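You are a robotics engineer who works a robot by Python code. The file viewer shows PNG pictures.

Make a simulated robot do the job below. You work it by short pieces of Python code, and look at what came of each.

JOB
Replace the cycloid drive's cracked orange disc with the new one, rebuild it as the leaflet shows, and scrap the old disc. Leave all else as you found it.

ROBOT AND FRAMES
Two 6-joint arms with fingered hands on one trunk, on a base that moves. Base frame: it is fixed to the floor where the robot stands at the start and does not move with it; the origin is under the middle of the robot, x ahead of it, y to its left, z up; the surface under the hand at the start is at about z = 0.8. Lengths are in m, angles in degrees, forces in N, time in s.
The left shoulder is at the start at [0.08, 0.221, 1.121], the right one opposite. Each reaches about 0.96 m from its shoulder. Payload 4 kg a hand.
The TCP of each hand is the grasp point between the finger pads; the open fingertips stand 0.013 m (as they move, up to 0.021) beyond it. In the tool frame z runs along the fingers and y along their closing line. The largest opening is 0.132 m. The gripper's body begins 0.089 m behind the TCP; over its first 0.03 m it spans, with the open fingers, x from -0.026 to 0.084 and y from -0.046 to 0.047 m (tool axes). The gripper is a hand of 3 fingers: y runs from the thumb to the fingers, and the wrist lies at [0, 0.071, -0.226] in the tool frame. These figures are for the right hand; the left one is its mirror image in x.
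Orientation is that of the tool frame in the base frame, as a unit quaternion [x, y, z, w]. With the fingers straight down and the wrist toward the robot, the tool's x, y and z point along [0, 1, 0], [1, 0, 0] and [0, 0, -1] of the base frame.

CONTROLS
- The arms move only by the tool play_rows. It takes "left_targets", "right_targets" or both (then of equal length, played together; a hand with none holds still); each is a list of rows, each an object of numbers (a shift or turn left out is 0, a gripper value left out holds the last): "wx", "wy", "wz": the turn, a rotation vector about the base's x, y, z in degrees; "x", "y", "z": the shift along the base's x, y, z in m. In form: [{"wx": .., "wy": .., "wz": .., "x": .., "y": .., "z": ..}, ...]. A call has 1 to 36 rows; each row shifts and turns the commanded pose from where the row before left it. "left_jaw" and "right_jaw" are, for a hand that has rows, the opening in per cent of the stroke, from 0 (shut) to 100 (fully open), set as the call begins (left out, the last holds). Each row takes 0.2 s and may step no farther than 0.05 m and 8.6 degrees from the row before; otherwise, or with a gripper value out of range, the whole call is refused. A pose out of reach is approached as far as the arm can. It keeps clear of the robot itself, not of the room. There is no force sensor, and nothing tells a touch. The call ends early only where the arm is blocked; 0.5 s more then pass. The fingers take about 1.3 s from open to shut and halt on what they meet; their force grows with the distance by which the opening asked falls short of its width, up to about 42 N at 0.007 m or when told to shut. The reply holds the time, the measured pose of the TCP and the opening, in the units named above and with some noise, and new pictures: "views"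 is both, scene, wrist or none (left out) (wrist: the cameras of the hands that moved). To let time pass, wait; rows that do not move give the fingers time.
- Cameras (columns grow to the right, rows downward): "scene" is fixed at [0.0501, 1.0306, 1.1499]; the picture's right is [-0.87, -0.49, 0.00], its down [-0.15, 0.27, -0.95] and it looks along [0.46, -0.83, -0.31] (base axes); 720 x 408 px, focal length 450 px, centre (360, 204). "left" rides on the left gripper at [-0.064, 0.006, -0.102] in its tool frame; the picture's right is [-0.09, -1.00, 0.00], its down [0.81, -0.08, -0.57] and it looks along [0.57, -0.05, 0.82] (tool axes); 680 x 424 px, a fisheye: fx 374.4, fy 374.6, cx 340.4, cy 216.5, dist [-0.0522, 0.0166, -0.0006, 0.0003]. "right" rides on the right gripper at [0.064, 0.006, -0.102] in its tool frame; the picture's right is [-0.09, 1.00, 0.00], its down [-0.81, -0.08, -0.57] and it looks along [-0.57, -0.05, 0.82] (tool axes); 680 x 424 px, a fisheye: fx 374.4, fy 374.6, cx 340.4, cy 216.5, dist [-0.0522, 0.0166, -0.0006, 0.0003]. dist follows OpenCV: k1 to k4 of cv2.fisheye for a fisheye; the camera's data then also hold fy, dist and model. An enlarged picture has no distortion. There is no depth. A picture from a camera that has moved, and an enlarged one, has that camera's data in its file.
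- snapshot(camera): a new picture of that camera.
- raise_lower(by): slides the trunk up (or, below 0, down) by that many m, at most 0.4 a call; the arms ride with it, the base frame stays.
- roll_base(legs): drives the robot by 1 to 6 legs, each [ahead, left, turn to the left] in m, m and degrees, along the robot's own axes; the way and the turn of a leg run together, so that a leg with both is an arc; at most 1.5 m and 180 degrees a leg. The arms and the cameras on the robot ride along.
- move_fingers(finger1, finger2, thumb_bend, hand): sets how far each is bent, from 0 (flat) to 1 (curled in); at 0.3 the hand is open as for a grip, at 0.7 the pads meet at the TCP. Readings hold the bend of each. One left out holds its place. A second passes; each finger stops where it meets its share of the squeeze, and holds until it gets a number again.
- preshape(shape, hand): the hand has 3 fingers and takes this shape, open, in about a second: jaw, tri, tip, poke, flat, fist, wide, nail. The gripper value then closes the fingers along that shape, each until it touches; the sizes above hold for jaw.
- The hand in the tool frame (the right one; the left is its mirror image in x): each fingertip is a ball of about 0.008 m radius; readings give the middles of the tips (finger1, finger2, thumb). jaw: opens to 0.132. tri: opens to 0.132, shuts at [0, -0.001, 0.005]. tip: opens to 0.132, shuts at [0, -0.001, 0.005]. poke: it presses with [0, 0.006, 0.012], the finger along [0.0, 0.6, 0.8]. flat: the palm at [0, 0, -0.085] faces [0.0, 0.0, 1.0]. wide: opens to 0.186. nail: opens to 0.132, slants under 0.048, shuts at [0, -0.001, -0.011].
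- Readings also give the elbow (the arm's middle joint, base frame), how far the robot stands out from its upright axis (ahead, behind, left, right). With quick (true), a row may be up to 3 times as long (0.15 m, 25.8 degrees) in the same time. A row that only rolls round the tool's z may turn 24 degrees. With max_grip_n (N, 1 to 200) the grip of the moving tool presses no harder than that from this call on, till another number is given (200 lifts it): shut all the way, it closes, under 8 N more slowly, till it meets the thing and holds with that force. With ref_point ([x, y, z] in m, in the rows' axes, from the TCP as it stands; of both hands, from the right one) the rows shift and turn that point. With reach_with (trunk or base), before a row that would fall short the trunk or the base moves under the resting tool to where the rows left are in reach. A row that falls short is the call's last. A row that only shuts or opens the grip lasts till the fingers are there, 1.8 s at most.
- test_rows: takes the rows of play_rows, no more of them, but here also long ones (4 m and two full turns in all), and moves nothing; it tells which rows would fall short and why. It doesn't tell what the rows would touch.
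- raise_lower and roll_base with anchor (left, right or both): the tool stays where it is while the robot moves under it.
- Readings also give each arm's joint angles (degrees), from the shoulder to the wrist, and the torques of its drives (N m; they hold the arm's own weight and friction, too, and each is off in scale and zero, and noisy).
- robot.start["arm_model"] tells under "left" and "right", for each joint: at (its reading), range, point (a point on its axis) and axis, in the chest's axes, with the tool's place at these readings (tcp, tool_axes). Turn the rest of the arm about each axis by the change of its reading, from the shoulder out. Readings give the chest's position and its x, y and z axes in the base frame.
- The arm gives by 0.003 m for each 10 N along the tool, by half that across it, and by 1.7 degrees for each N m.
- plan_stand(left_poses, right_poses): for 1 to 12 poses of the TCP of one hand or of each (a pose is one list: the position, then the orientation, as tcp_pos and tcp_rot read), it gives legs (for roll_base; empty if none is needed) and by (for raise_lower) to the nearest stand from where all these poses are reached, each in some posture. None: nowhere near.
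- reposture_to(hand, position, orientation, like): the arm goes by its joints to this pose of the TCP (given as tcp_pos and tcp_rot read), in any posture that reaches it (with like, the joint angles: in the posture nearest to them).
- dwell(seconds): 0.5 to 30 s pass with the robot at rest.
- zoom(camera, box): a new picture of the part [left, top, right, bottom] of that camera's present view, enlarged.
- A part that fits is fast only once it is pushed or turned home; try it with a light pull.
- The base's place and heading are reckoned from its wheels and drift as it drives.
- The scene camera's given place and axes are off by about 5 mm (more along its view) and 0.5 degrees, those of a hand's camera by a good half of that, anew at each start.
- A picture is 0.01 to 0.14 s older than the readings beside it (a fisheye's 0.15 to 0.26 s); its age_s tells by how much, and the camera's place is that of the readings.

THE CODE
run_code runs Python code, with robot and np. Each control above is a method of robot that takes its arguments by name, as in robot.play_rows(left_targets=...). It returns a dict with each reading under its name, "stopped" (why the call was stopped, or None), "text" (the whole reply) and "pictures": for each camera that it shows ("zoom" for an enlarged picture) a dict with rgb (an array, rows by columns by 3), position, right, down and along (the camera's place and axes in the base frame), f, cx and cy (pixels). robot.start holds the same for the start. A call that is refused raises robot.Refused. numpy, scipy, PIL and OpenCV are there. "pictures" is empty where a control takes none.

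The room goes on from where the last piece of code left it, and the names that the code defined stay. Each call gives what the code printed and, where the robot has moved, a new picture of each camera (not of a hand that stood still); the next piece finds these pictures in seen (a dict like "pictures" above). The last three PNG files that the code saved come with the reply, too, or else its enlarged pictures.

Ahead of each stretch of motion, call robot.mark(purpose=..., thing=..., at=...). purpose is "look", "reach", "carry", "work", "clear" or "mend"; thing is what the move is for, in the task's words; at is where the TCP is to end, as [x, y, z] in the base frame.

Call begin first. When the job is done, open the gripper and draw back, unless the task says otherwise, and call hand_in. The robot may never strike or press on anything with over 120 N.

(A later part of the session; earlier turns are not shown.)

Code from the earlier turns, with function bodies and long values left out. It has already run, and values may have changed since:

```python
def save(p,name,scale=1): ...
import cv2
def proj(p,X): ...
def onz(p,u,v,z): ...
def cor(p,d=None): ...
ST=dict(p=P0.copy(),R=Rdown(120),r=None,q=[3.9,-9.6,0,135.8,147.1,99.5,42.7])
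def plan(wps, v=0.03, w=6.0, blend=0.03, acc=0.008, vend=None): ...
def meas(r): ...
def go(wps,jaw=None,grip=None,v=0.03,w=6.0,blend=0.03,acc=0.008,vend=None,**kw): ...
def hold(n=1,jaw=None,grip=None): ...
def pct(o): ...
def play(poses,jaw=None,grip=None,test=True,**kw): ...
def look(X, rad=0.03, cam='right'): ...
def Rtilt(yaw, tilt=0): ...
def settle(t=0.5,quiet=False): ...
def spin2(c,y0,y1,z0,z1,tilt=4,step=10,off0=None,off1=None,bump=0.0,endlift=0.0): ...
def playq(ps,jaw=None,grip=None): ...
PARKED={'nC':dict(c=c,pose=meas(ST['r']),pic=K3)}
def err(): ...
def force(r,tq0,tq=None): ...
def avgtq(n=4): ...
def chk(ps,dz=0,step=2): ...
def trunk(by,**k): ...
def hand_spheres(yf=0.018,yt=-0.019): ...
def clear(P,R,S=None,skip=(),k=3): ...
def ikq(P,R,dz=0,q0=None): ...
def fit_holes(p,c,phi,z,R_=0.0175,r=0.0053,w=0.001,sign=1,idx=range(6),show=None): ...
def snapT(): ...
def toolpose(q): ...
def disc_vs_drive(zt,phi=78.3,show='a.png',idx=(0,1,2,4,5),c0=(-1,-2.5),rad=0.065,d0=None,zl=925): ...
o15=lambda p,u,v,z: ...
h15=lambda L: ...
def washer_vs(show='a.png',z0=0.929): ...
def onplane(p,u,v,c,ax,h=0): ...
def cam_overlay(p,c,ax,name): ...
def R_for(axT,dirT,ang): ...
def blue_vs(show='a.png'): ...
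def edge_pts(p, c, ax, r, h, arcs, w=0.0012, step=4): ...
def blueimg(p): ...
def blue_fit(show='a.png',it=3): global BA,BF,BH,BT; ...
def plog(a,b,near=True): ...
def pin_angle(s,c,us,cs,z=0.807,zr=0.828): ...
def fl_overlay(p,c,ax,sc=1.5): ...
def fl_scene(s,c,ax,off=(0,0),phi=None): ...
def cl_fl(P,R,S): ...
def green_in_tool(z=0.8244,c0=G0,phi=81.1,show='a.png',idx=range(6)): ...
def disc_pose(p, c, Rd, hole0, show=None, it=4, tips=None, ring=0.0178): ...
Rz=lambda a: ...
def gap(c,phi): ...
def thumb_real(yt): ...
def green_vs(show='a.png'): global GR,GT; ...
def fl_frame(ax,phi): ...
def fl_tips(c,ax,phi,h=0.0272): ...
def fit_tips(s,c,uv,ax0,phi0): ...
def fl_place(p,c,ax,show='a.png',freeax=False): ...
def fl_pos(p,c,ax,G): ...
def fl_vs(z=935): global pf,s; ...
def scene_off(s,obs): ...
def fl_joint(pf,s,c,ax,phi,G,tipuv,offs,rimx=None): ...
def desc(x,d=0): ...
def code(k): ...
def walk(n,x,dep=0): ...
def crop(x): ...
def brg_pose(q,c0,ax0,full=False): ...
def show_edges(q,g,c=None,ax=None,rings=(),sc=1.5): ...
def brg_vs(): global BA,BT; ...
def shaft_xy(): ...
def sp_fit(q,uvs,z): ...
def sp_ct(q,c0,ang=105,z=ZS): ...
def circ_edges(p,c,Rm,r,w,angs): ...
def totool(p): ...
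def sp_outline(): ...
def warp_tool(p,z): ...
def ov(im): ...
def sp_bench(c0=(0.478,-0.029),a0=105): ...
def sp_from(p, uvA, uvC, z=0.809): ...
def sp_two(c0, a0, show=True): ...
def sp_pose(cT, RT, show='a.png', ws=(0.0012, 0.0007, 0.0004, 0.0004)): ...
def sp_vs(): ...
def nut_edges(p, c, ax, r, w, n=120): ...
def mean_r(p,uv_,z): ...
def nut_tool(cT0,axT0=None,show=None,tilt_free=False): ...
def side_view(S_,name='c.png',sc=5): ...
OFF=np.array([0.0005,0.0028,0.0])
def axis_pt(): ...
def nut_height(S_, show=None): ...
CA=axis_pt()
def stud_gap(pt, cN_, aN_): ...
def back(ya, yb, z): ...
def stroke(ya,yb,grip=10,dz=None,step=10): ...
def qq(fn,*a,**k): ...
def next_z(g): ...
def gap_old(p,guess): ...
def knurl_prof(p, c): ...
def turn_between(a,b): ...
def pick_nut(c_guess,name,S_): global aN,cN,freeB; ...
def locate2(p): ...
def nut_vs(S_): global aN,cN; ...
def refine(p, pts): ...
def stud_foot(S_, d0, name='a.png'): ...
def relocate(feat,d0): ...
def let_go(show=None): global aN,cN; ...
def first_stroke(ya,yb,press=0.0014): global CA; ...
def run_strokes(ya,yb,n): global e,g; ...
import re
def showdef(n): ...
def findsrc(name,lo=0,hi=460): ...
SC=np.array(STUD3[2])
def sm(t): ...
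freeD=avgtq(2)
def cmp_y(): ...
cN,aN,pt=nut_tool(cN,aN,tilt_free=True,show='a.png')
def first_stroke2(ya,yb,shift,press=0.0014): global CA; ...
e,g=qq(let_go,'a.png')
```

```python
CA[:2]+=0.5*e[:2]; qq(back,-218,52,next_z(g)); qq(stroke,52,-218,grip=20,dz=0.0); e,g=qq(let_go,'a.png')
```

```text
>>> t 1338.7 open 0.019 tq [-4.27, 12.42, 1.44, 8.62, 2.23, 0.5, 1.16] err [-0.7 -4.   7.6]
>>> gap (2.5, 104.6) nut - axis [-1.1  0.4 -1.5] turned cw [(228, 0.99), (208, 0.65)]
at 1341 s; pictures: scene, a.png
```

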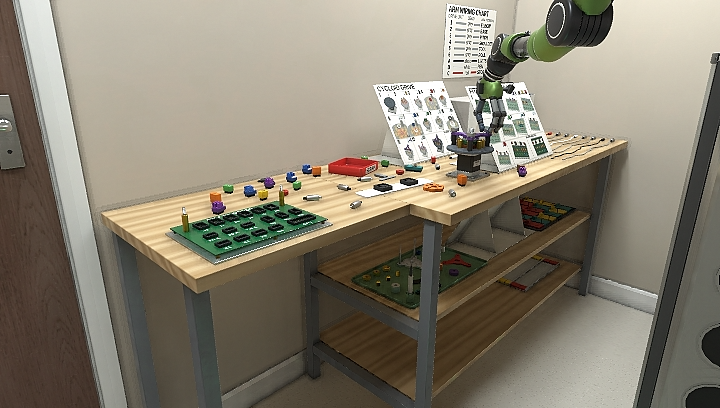

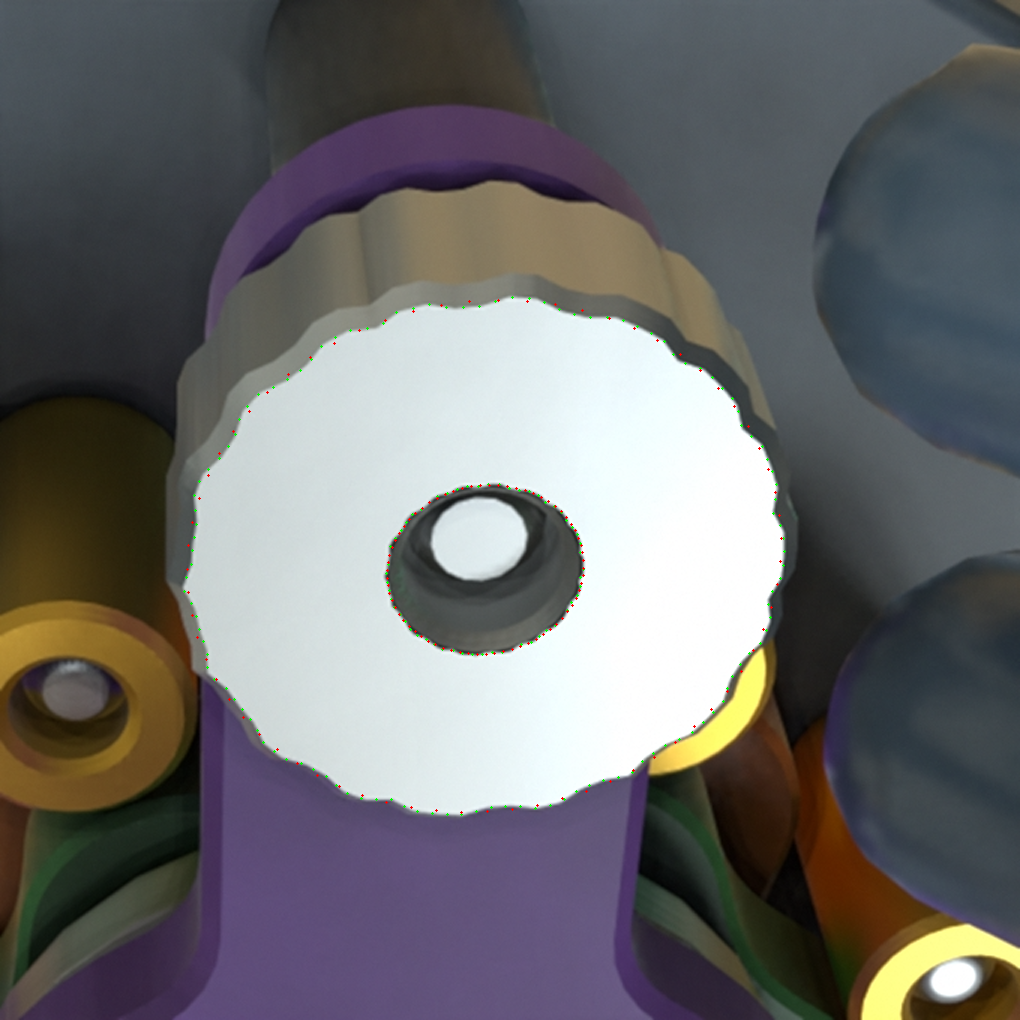

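```python
z=robot.zoom(camera='scene',box=[368,75,478,172]); save(z['pictures']['zoom'],'a.png',1.5)
ks=[]
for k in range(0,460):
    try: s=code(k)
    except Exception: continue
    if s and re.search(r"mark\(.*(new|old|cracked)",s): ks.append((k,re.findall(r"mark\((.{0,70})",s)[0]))
for k in ks: print(k)
```

```text
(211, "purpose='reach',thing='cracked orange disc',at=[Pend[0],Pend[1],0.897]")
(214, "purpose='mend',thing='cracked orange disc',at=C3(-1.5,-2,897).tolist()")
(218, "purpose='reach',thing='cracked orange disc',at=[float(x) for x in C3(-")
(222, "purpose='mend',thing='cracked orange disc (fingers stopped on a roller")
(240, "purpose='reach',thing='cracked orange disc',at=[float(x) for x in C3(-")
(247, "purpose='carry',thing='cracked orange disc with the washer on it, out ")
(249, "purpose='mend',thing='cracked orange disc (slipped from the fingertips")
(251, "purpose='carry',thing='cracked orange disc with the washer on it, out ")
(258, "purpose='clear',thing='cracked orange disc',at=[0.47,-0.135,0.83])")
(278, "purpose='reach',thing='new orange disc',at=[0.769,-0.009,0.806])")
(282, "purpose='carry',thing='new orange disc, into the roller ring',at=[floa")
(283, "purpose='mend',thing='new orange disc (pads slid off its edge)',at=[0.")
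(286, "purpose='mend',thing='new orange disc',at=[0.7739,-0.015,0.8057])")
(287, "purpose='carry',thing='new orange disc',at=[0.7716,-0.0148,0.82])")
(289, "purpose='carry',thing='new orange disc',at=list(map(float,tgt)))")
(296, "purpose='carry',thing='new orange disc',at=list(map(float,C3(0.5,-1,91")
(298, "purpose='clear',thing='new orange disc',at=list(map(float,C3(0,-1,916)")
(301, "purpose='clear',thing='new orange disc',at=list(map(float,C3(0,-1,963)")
at 1341 s; pictures: a.png
```

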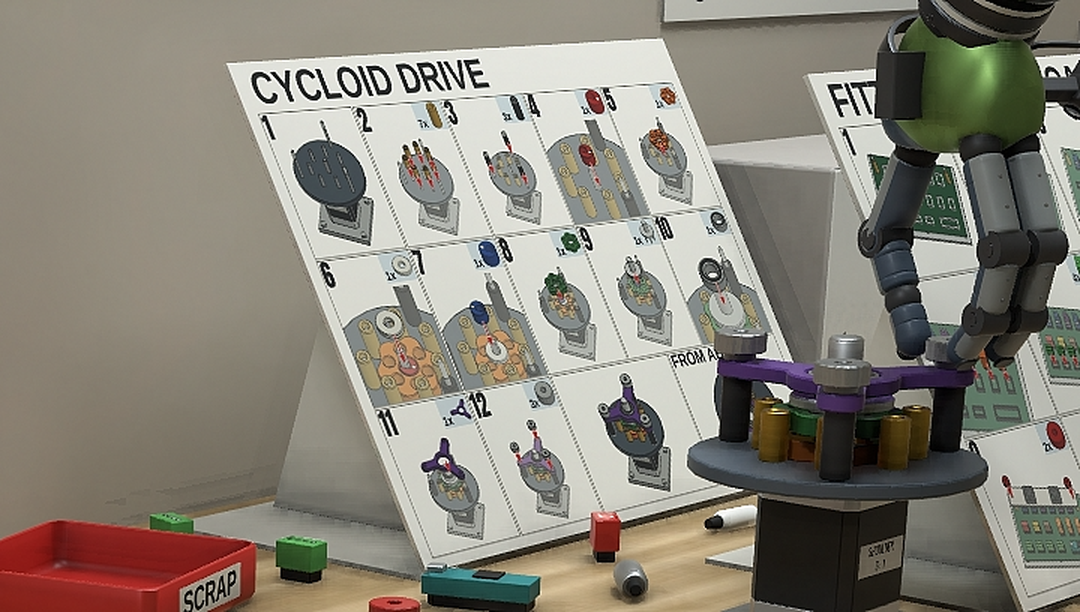

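```python
r=ST['r']; print(r['left_tcp_pos'],r['left_elbow'],r['chest position'],r['stands out'])
YD=-166.7
for nm,P,yaw,t in (('old',np.array([0.472,-0.129,0.8055]),YD,2),('old hi',np.array([0.472,-0.129,0.88]),YD,2),('tray',np.array([0.76,-0.18,0.812]),YD,2),('tray180',np.array([0.76,-0.18,0.812]),-180,2),('tray hi',np.array([0.76,-0.18,0.865]),YD,2)):
    out=[]
    for dz in (0,-0.05,-0.1,-0.15,-0.2,-0.24,-0.27,-0.3,-0.33):
        q,e_=ikq(P,Rtilt(yaw,t),dz); out.append((dz,int(q[3]),int(q[5]),int(q[6]),round(e_*1e3,1)))
    print(nm,out)
sc=robot.snapshot(camera='scene')['pictures']['scene']; sc=cor(sc) if False else sc
for uv in ((101,213),(195,276),(409,205),(448,215),(628,141)):
    print(uv,onz(cor(sc),*uv,0.8018).round(3))
s=look(np.array([0.775,-0.19,0.815]),0.11,'scene'); save(s,'a.png',1.5)
s2=look(np.array([0.472,-0.129,0.81]),0.05,'scene'); save(s2,'b.png',1.5)
```

```text
[0.5372, 0.9488, 1.1786] [0.274, 0.6503, 1.3048] [0.0036, 0.2682, 1.582] [0.616, 0.29, 0.705, 0.713]
old [(0, 56, -41, 111, 0.0), (-0.05, 71, -50, 120, 0.0), (-0.1, 82, -57, 126, 0.0), (-0.15, 92, -65, 131, 0.0), (-0.2, 100, -72, 135, 0.0), (-0.24, 106, -78, 138, 0.0), (-0.27, 110, -83, 140, 0.0), (-0.3, 113, -87, 142, 0.0), (-0.33, 117, -92, 144, 0.0)]
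old hi [(0, 77, -54, 123, 0.0), (-0.05, 87, -61, 128, 0.0), (-0.1, 96, -69, 133, 0.0), (-0.15, 104, -76, 136, 0.0), (-0.2, 110, -84, 140, 0.0), (-0.24, 115, -90, 143, 0.0), (-0.27, 118, -94, 145, 0.0), (-0.3, 121, -99, 147, 0.0), (-0.33, 123, -103, 149, 0.0)]
tray [(0, 12, -18, 87, 117.7), (-0.05, 12, -21, 99, 88.3), (-0.1, 12, -25, 108, 61.9), (-0.15, 12, -30, 117, 38.9), (-0.2, 12, -36, 123, 19.3), (-0.24, 12, -42, 127, 6.1), (-0.27, 23, -50, 133, 0.0), (-0.3, 35, -58, 137, 0.0), (-0.33, 41, -63, 140, 0.0)]
tray180 [(0, 12, -10, 100, 114.9), (-0.05, 12, -14, 117, 85.0), (-0.1, 12, -18, 129, 58.2), (-0.15, 12, -24, 138, 34.9), (-0.2, 12, -31, 143, 15.1), (-0.24, 12, -36, 146, 1.6), (-0.27, 31, -48, 152, 0.0), (-0.3, 39, -55, 155, 0.0), (-0.33, 45, -60, 156, 0.0)]
tray hi [(0, 12, -21, 99, 86.6), (-0.05, 12, -25, 109, 60.4), (-0.1, 12, -31, 117, 37.6), (-0.15, 12, -37, 123, 18.3), (-0.2, 12, -43, 128, 2.2), (-0.24, 33, -56, 137, 0.0), (-0.27, 40, -62, 140, 0.0), (-0.3, 45, -66, 142, 0.0), (-0.33, 49, -71, 144, 0.0)]
(101, 213) [1.077 0.466 0.802]
(195, 276) [0.631 0.58  0.802]
(409, 205) [0.474 0.042 0.802]
(448, 215) [0.364 0.065 0.802]
(628, 141) [-0.009 -1.324  0.802]
at 1341 s; pictures: a.png, b.png
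```

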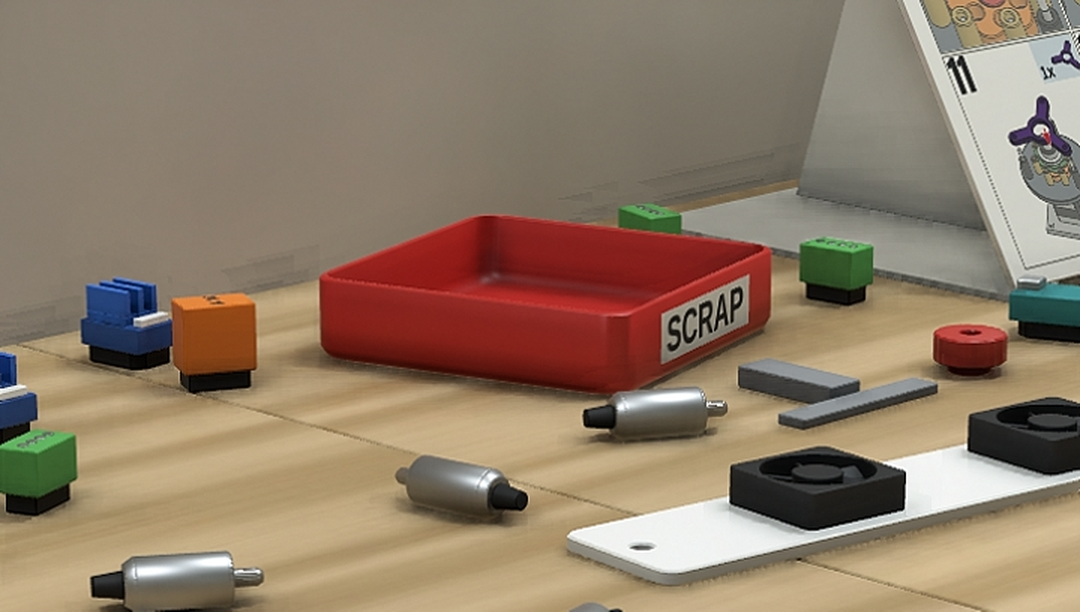

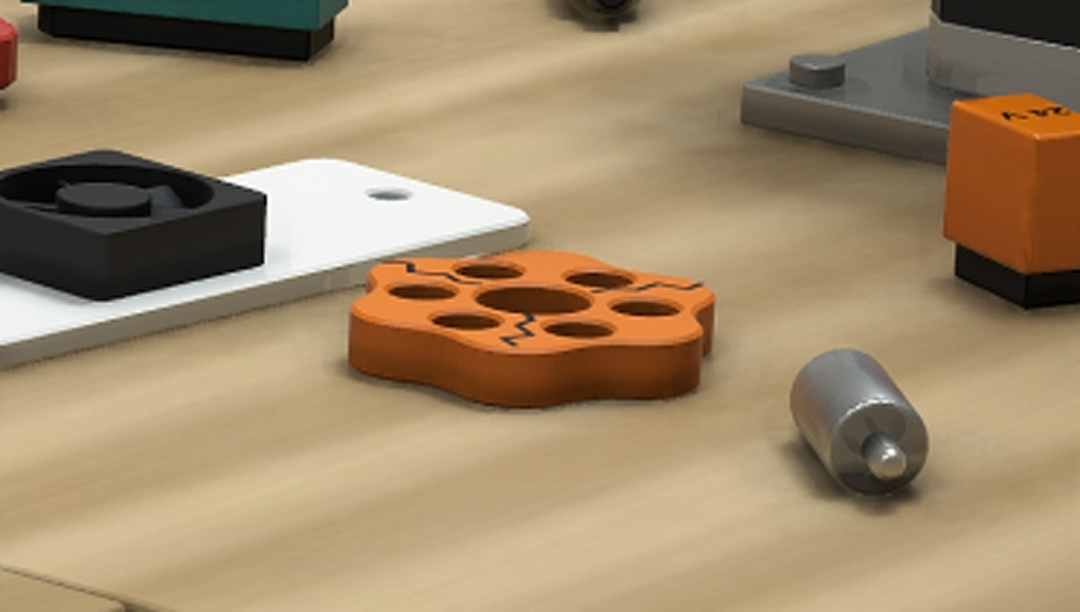

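```python
def tri_h(s,top,bot):
    B=onz(s,bot[0]/1.5,bot[1]/1.5,0.8018); zs=np.arange(0.81,0.86,0.0005)
    k=np.argmin([np.linalg.norm(onz(s,top[0]/1.5,top[1]/1.5,z_)[:2]-B[:2]) for z_ in zs]); return B.round(4),zs[k]
print(tri_h(s,(617,316),(620,394)),tri_h(s,(322,277),(324,357)),tri_h(s,(770,248),(769,325)))
for z_ in (0.834,):
    TC=np.array([onz(s,u/1.5,v/1.5,z_) for u,v in ((308,274),(484,212),(781,245),(616,320))]); print(TC.round(4),TC.mean(0).round(4),[np.linalg.norm(TC[i]-TC[i-1]).round(3) for i in range(4)],[np.degrees(np.arctan2(*(TC[i]-TC[i-1])[1::-1])).round(1) for i in range(4)])
h=look(np.array([0.775,-0.19,0.82]),0.11); save(h,'a.png',1.5)
im=np.ascontiguousarray(cv2.resize(h['rgb'],None,fx=1.5,fy=1.5))
for u,v in proj(h,TC): cv2.circle(im,(int(u*1.5),int(v*1.5)),4,(0,255,0),-1)
save(im,'a.png')
print(PARKED['old'],PARKED['oldP'][0],np.degrees(np.arctan2(PARKED['oldP'][1][1,1],PARKED['oldP'][1][0,1])))
```

```text
(array([ 0.7127, -0.1389,  0.8018]), 0.828999999999998) (array([ 0.8279, -0.1308,  0.8018]), 0.8304999999999978) (array([ 0.7148, -0.2538,  0.8018]), 0.8304999999999978)
[[ 0.8268 -0.1199  0.834 ]
 [ 0.8274 -0.2395  0.834 ]
 [ 0.7065 -0.2459  0.834 ]
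 [ 0.7013 -0.1153  0.834 ]] [ 0.7655 -0.1802  0.834 ] [0.126, 0.12, 0.121, 0.131] [-2.1, -89.7, -177.0, 92.3]
[ 471.5418 -131.046    13.3262] [ 0.4704 -0.1315  0.806 ] -164.88560501927793
at 1341 s; pictures: a.png
```

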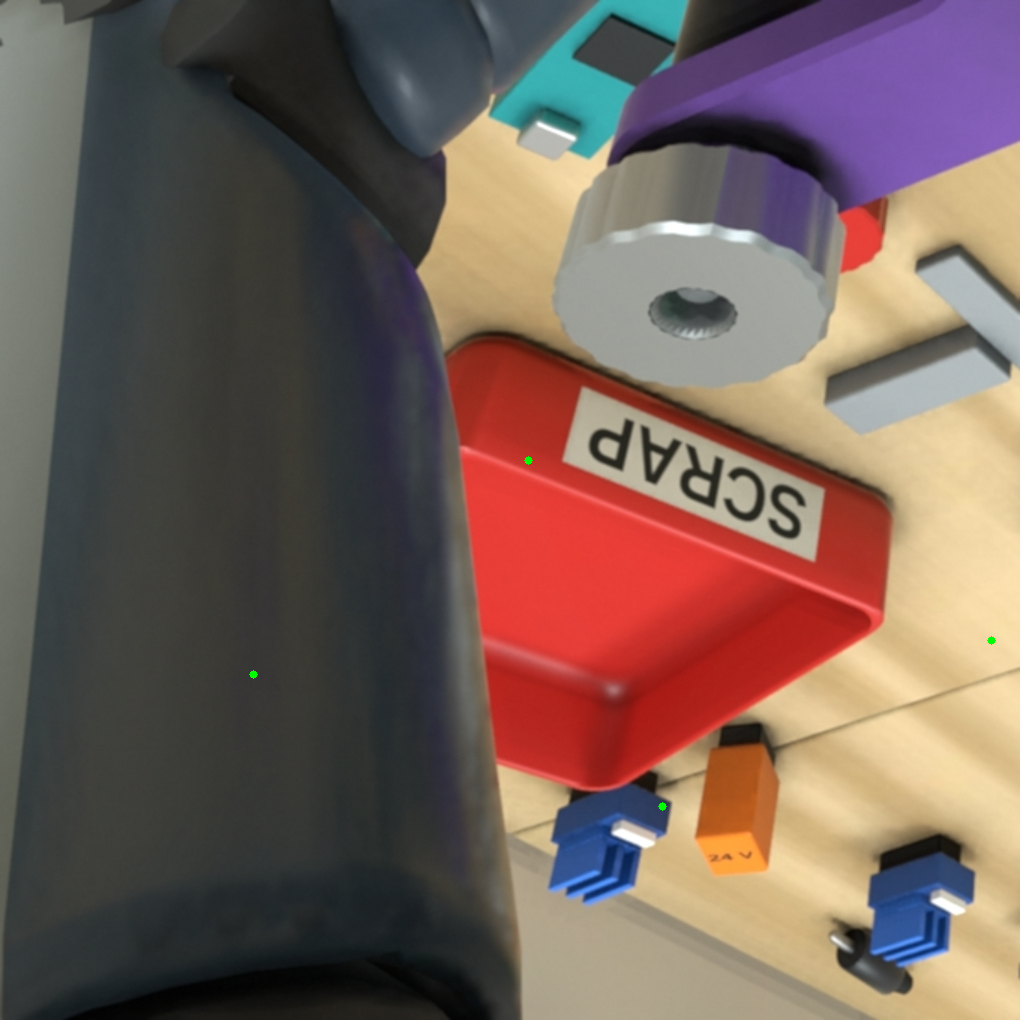

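```python
TC=np.array([onz(s,u/1.5,v/1.5,0.830) for u,v in ((308,274),(484,212),(781,245),(616,320))]); print(TC.round(4),TC.mean(0).round(4))
def tray_clear(P,R,S,c,half=0.057,top=0.831):
    X=S[:,:3]@R.T+P; d=half-np.abs(X[:,:2]-c[:2]).max(1); dz=X[:,2]-top
    dist=np.where(dz>0,np.hypot(np.maximum(np.maximum(d,-d-0.003),0),dz),d)
    return round(float((dist-S[:,3]).min()*1e3),1)
tc=TC.mean(0)
S=hand_spheres(0.029,-0.031)
for yaw in (-180,-166.7,-155,-145,-135):
    R=Rtilt(yaw,2); P=np.r_[tc[:2],0.809]
    print(yaw,[tray_clear(P+[0,0,dz],R,S,tc) for dz in (0,0.003,0.006,0.01)],[(dz,round(ikq(P,R,dz)[1]*1e3,1),int(ikq(P,R,dz)[0][3])) for dz in (-0.29,-0.31,-0.33,-0.35,-0.38)])
```

```text
[[ 0.8365 -0.1345  0.83  ]
 [ 0.8371 -0.2555  0.83  ]
 [ 0.7147 -0.262   0.83  ]
 [ 0.7094 -0.1298  0.83  ]] [ 0.7744 -0.1955  0.83  ]
-180 [-1.7, -0.4, 1.6, 4.7] [(-0.29, 1.1, 12), (-0.31, 0.0, 25), (-0.33, 0.0, 32), (-0.35, 0.0, 37), (-0.38, 0.0, 42)]
-166.7 [-3.1, -1.6, 0.6, 4.0] [(-0.29, 5.7, 12), (-0.31, 0.9, 12), (-0.33, 0.0, 25), (-0.35, 0.0, 31), (-0.38, 0.0, 38)]
-155 [-2.2, -0.8, 1.2, 4.4] [(-0.29, 11.3, 12), (-0.31, 6.5, 12), (-0.33, 2.1, 12), (-0.35, 0.0, 21), (-0.38, 0.0, 31)]
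-145 [0.1, 1.2, 3.0, 5.8] [(-0.29, 16.9, 12), (-0.31, 12.2, 12), (-0.33, 7.9, 12), (-0.35, 4.0, 12), (-0.38, 0.0, 19)]
-135 [3.9, 4.7, 6.1, 8.5] [(-0.29, 23.1, 12), (-0.31, 18.4, 12), (-0.33, 14.1, 12), (-0.35, 10.3, 12), (-0.38, 5.3, 12)]
at 1341 s; pictures: none, as the robot has not moved
```

```python
OD=np.array([0.4715,-0.1295]); RD=Rtilt(YD,2)
P0=ST['p'].copy(); e0=err()
Ph=np.r_[OD,1.05]+RD@np.array([0,0.001,0])-e0*[0,0,1]*0.7
ps=plan([(P0+[0.0,0.002,0.06],None),(Ph,RD)],v=0.035,w=6,acc=0.007,blend=0.035)
S=hand_spheres(0.026,-0.027); print(len(ps),chk(ps),[clear(P,R,S,k=1)[0] for P,R in ps[:8]])
S2=hand_spheres(0.07,-0.07); print([clear(Ph-[0,0,dz],RD,S2,k=2) for dz in (0.1,0.15,0.19)])
robot.mark(purpose='clear',thing='third nut',at=[float(P0[0]),float(P0[1]),1.0])
robot.mark(purpose='reach',thing='cracked orange disc',at=[float(OD[0]),float(OD[1]),0.806])
qq(play,ps)
r=robot.preshape(shape='nail',hand='right'); print(r['stopped'],r['right_opening'],r['right_shape'])
trunk(-0.19); qq(settle)
h=look(np.r_[OD,0.8118],0.04)
x,C,e_=fit_holes(h,OD,13.3,0.8116,w=0.002,show='a.png'); print(x,e_,C[:,4].round(2))
```

```text
15 [(73, -53, 0.0), (79, -58, 0.0), (88, -64, 0.0), (94, -69, 0.0), (100, -72, 0.0), (104, -76, 0.0), (105, -78, 0.0), (106, -78, 0.0), (106, -78, 0.0)] [(18.2, 'studC'), (25.4, 'studC'), (39.7, 'studC'), (55.7, 'studC'), (68.6, 'studC'), (75.1, 'studA'), (75.0, 'studA'), (79.7, 'studA')]
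[[(101.0, 'studA'), (111.5, 'plate')], [(72.6, 'relay'), (78.6, 'fan')], [(38.6, 'fan'), (39.9, 'relay')]]
None 0.1312 nail
t 1348.4 stop None pos [ 0.4731 -0.1308  0.8651] err mm [ 2.6 -1.1 10.5] rot err [-0.01  0.04  0.35] open 0.1313 bend [0.3, 0.3, 0.29] 
   q [29.6, 1.2, 0.0, 107.4, 25.7, -80.1, 138.4] tq [0.49, 7.14, 1.75, 8.39, 0.41, 0.66, 0.02] chz 1.3933 
   tips [[0.012, 0.0725, 0.0063], [-0.012, 0.074, 0.0058], [0.0008, -0.0754, 0.0047]]
[ 472.7056 -129.089    13.9173   17.7554] 0.1815672920151409 [0.73 0.78 0.63 0.72 0.88 0.8 ]
at 1349 s; pictures: scene, right, left, a.png
```

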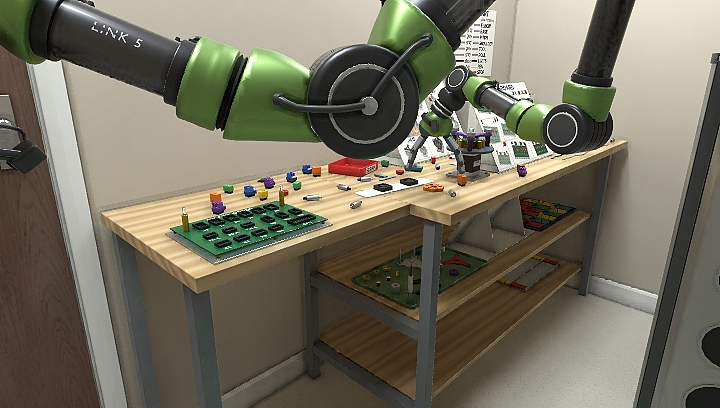

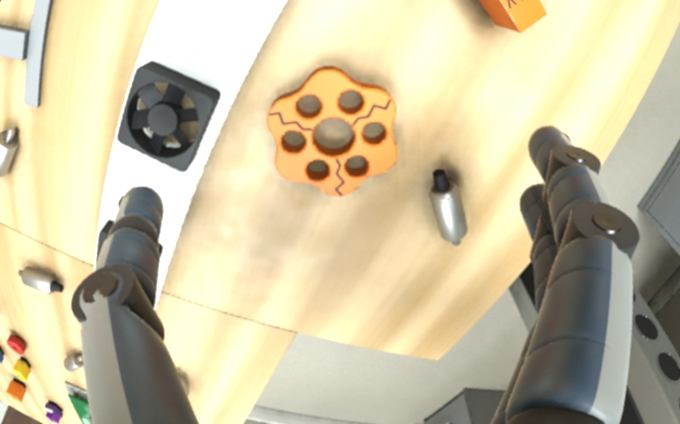

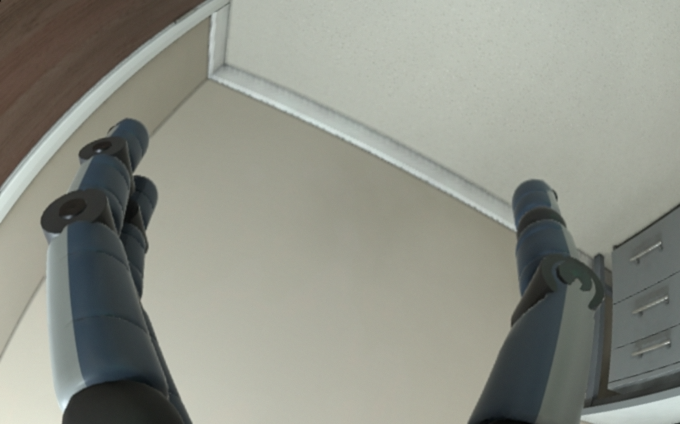

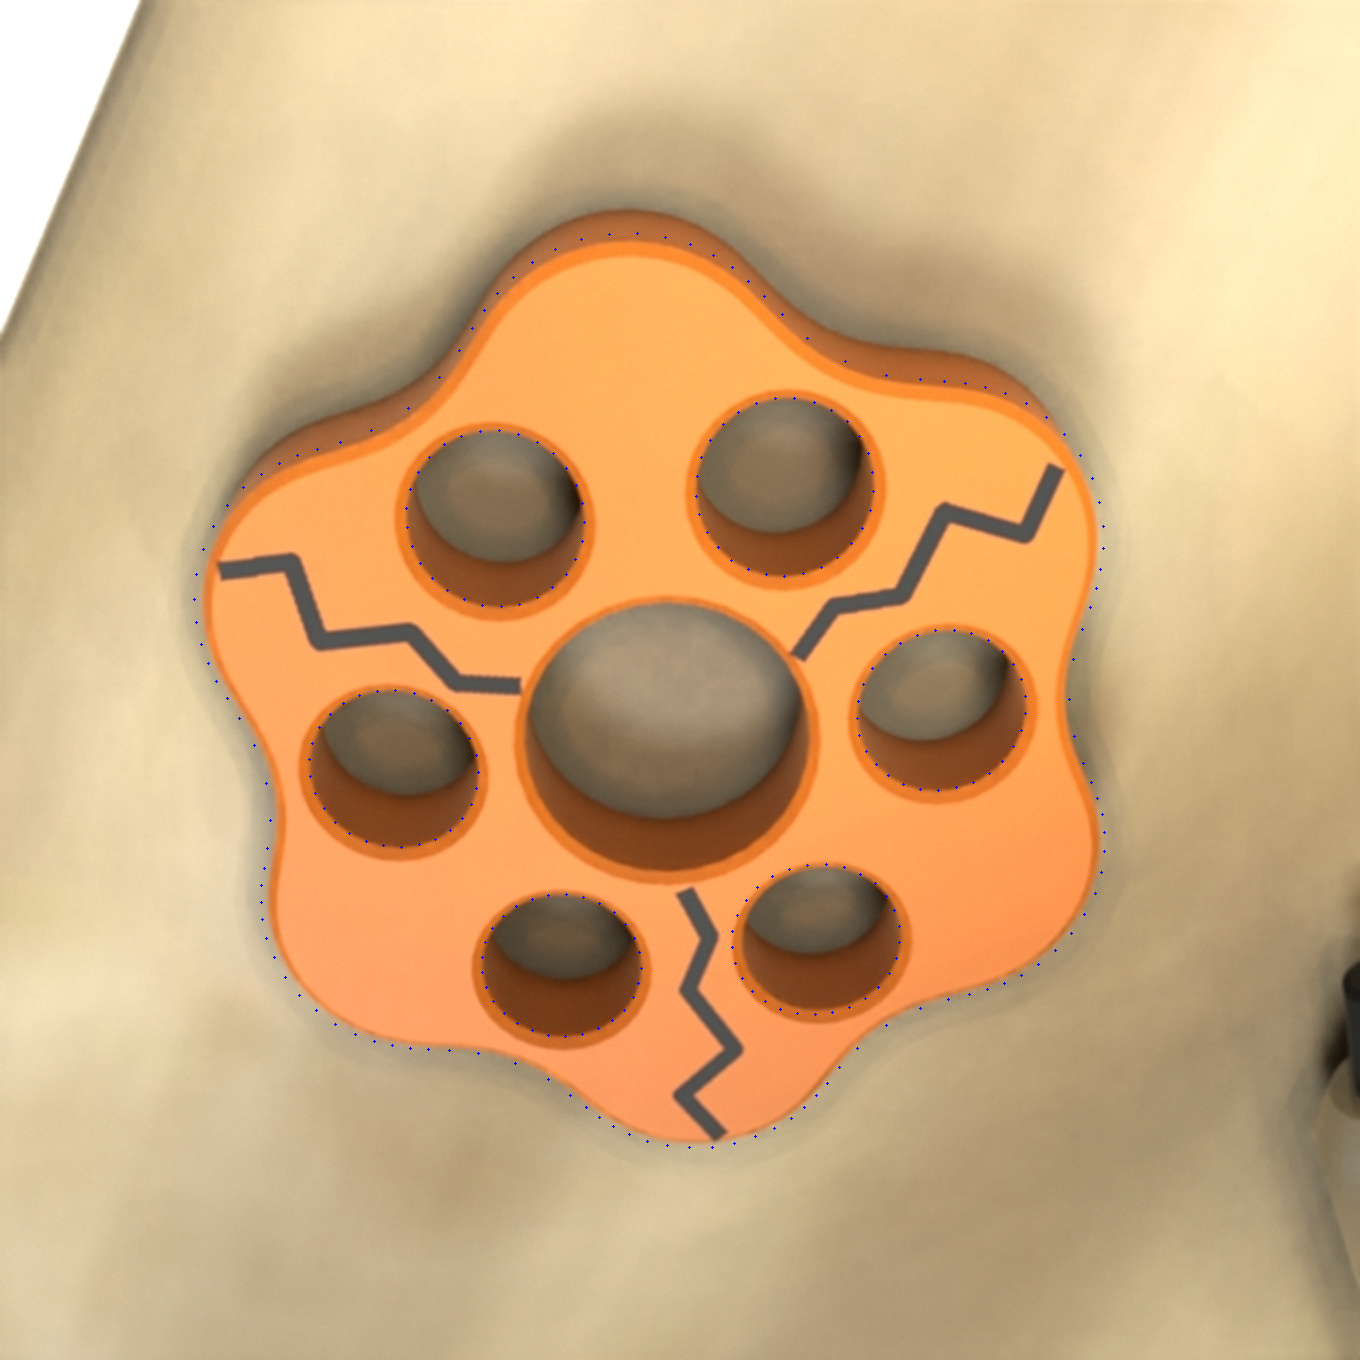

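```python
print(ST['r']['right_elbow'],ST['r']['left_elbow'])
Pm,Rm=meas(ST['r']); P,R=toolpose(h)
cD=Pm+Rm@(R.T@(np.r_[x[:2]/1e3,0.8116]-P))
Rg=Rtilt(x[2]-180-0.35,2)
tgt=cD-Rg@np.array([0.0005,-0.001,0])+[0,0,0.011]
d=tgt-Pm; print(d)
ps=plan([(ST['p']+d,Rg)],v=0.007,acc=0.003,vend=0.003); print(len(ps),chk(ps))
qq(play,ps,jaw=pct(0.051),grip=9); qq(settle); print(ST['r']['right_elbow'],ST['r']['right_opening'],ST['r']['right_fingertips'])
def disc_rel(c,phi,z,idx=range(6),show='a.png'):
    h=look(np.r_[c[:2],z],0.04); P,R=toolpose(h)
    for it in range(3):
        x,C,e_=fit_holes(h,c,phi,z,w=0.0012 if it==0 else 0.0007,idx=idx,show=show); O=h['position']; X=np.r_[x[:2]/1e3,z]
        X2=O+(X-O)*18.0/x[3]; c=X2[:2]; z=X2[2]; phi=x[2]
    print('disc',X2.round(4),'phi',round(phi,1),'in tool',(R.T@(X2-P)*1e3).round(1),'res',round(e_,2),C[:,4].round(2),(C[:,3]*1e3).round(2)); return R.T@(X2-P),phi
cT,ph_=disc_rel(x[:2]/1e3,x[2],0.811)
```

```text
[0.1167, 0.0243, 1.0198] [0.2747, 0.6513, 1.1153]
[-0.0007  0.0005 -0.0397]
8 [(106, -78, 0.0), (104, -76, 0.0), (102, -74, 0.0), (100, -73, 0.0), (100, -72, 0.0)]
[0.11, 0.022, 1.0162] 0.0512 [[0.0123, 0.0329, -0.0093], [-0.0118, 0.0332, -0.009], [-0.0001, -0.0354, -0.0098]]
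disc [ 0.472  -0.1269  0.8106] phi 14.1 in tool [ 0.5 -0.7 11.6] res 0.19 [0.82 1.   0.9  0.75 0.76 0.77] [5.49 5.48 5.5  5.66 5.51 5.51]
at 1352 s; pictures: scene, right, a.png
```

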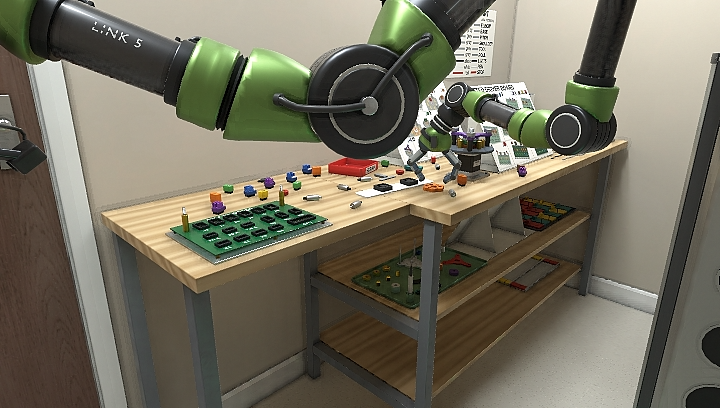

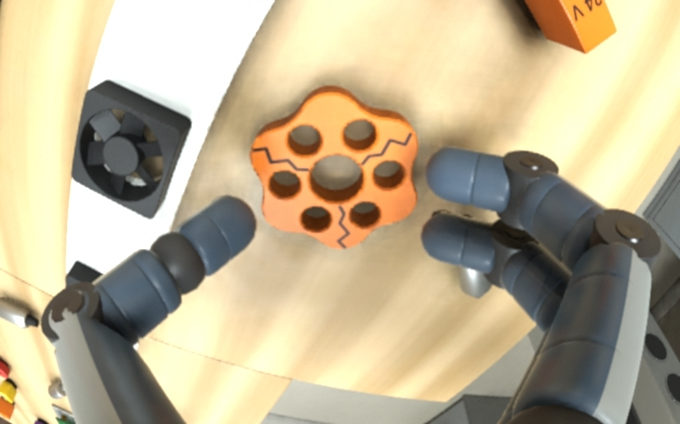

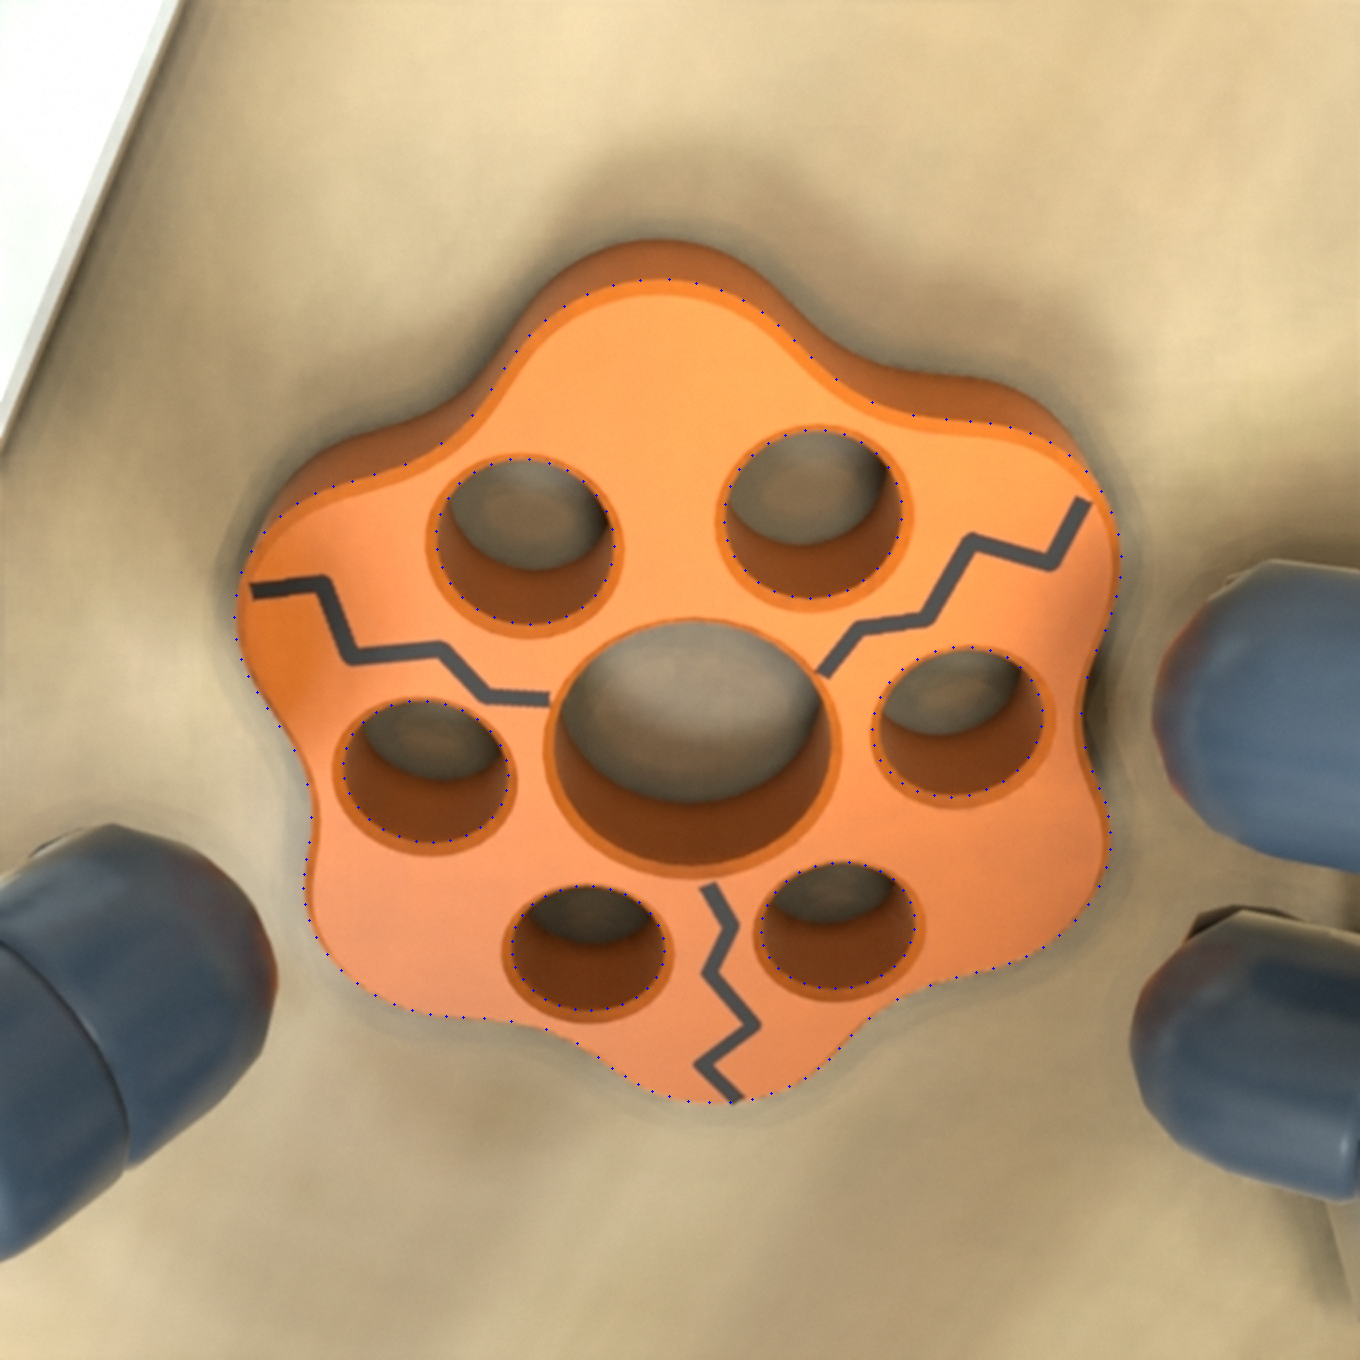

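```python
Pm,Rm=meas(ST['r']); d=Rm@(cT-np.array([0.0003,-0.001,-0.0051])); print(d)
hp=robot.snapshot(camera='scene')['pictures']['scene']
ends=[onz(s2,868/1.5,425/1.5,0.810),onz(s2,840/1.5,392/1.5,0.810)]; print('motor',np.round(ends,3))
S=hand_spheres(0.033,-0.0355); X=S[:,:3]@Rm.T+Pm+d
mot=np.array([[0.408,-0.105,0.81],[0.402,-0.085,0.81],[0.396,-0.06,0.81]])
print('gap to motor',min((np.linalg.norm(X-m,axis=1)-S[:,3]-0.009).min() for m in mot),clear(Pm+d,Rm,S,skip=('old','bench')))
freeO=avgtq(2)
qq(go,[(ST['p']+d,None)],v=0.005,acc=0.003,vend=0.0015); qq(settle); print(force(ST['r'],freeO)[0],meas(ST['r'])[0])
P0,R0=meas(ST['r']); cT,ph_=disc_rel((P0+R0@np.array([0.0003,-0.001,-0.005]))[:2],ph_,P0[2]+0.005)
```

```text
[-0.0007 -0.0003 -0.0167]
motor [[ 0.403 -0.087  0.81 ]
 [ 0.413 -0.102  0.81 ]]
gap to motor 0.013904949909553379 [(4.6, 'fan'), (25.5, 'relay'), (43.9, 'plate')]
[ 0.2  0.1 -0.6] [ 0.4709 -0.1301  0.8075]
disc [ 0.4721 -0.129   0.8094] phi 14.0 in tool [-0.2 -1.6 -3.7] res 0.17 [0.9  0.98 0.92 0.78 0.76 0.86] [5.5  5.48 5.48 5.64 5.51 5.64]
at 1355 s; pictures: scene, right, a.png
```

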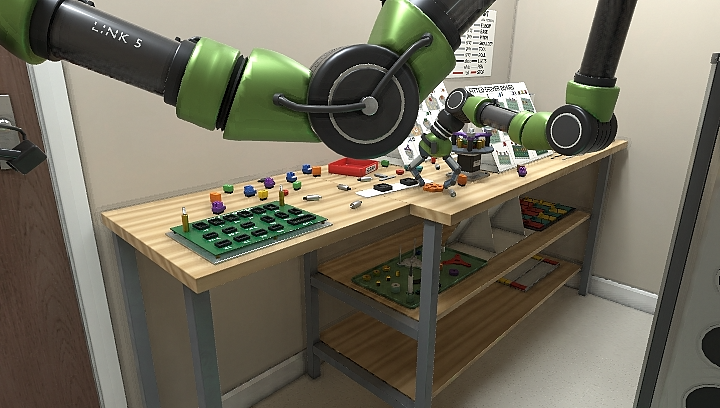

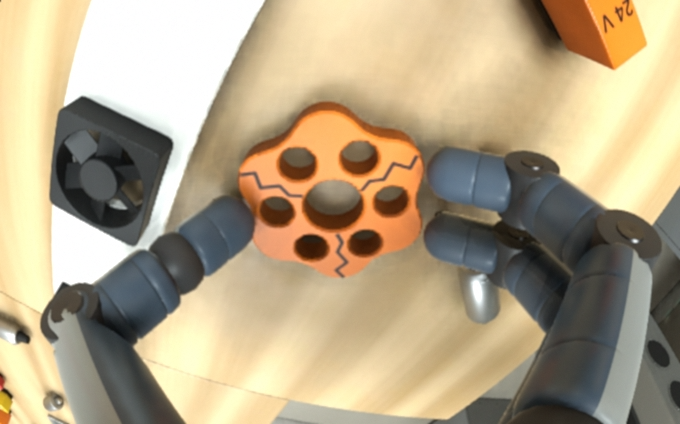

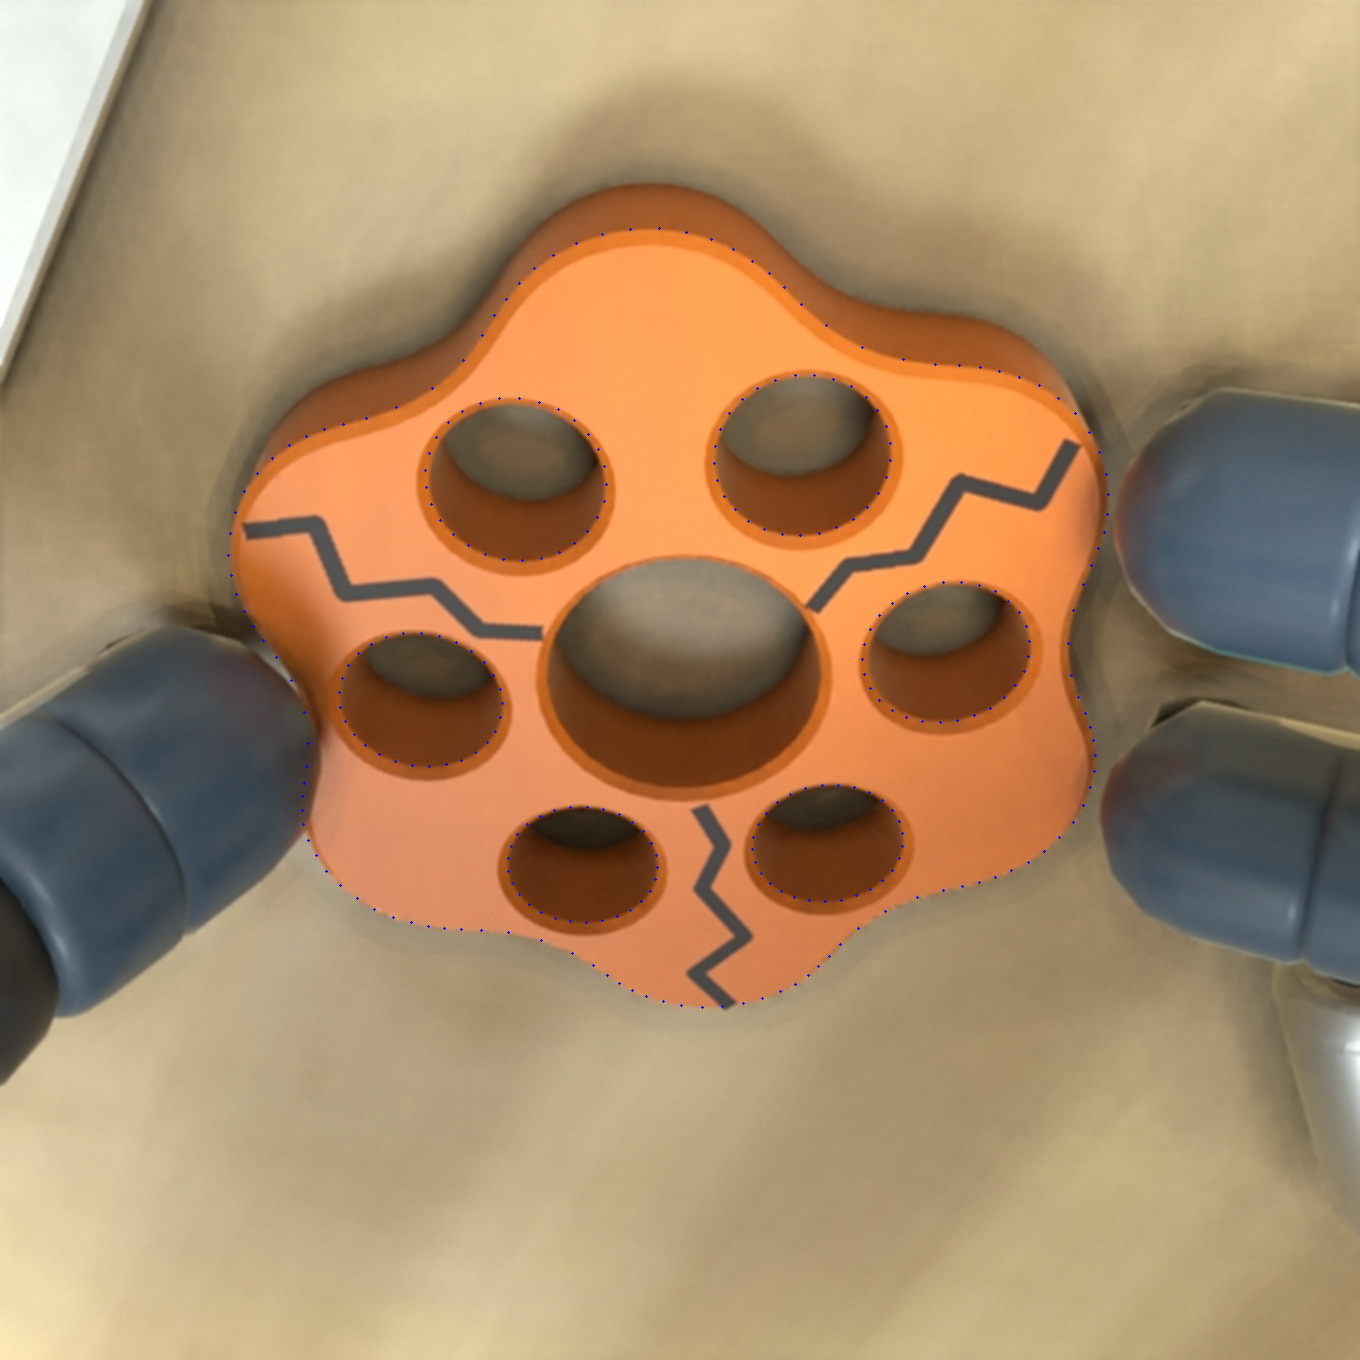

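```python
qq(go,[(ST['p']+[0,0,-0.0017],None)],v=0.001,acc=0.001)
qq(hold,1,jaw=0,grip=9); print(ST['r']['right_opening'],meas(ST['r'])[0],force(ST['r'],freeO)[0])
op=ST['r']['right_opening']
assert 0.039<op<0.046,op
robot.mark(purpose='carry',thing='cracked orange disc, to the SCRAP tray',at=[0.774,-0.195,0.812])
qq(go,[(ST['p']+[0,0,0.024],None)],v=0.007,acc=0.002,vend=0.004); qq(settle); print(ST['r']['right_opening'])
P0,R0=meas(ST['r']); cT,ph_=disc_rel((P0+R0@np.array([0.0,-0.001,-0.005]))[:2],ph_,P0[2]+0.0045)
```

```text
0.044 [ 0.4702 -0.1283  0.8053] [ 0.8 -0.1  0.2]
0.0426
disc [ 0.4711 -0.1222  0.8225] phi 14.3 in tool [-5.6 -1.6  5.6] res 0.7 [0.59 0.52 0.57 0.59 0.9  0.76] [5.13 5.36 5.36 5.28 6.05 5.88]
at 1358 s; pictures: scene, right, a.png
```

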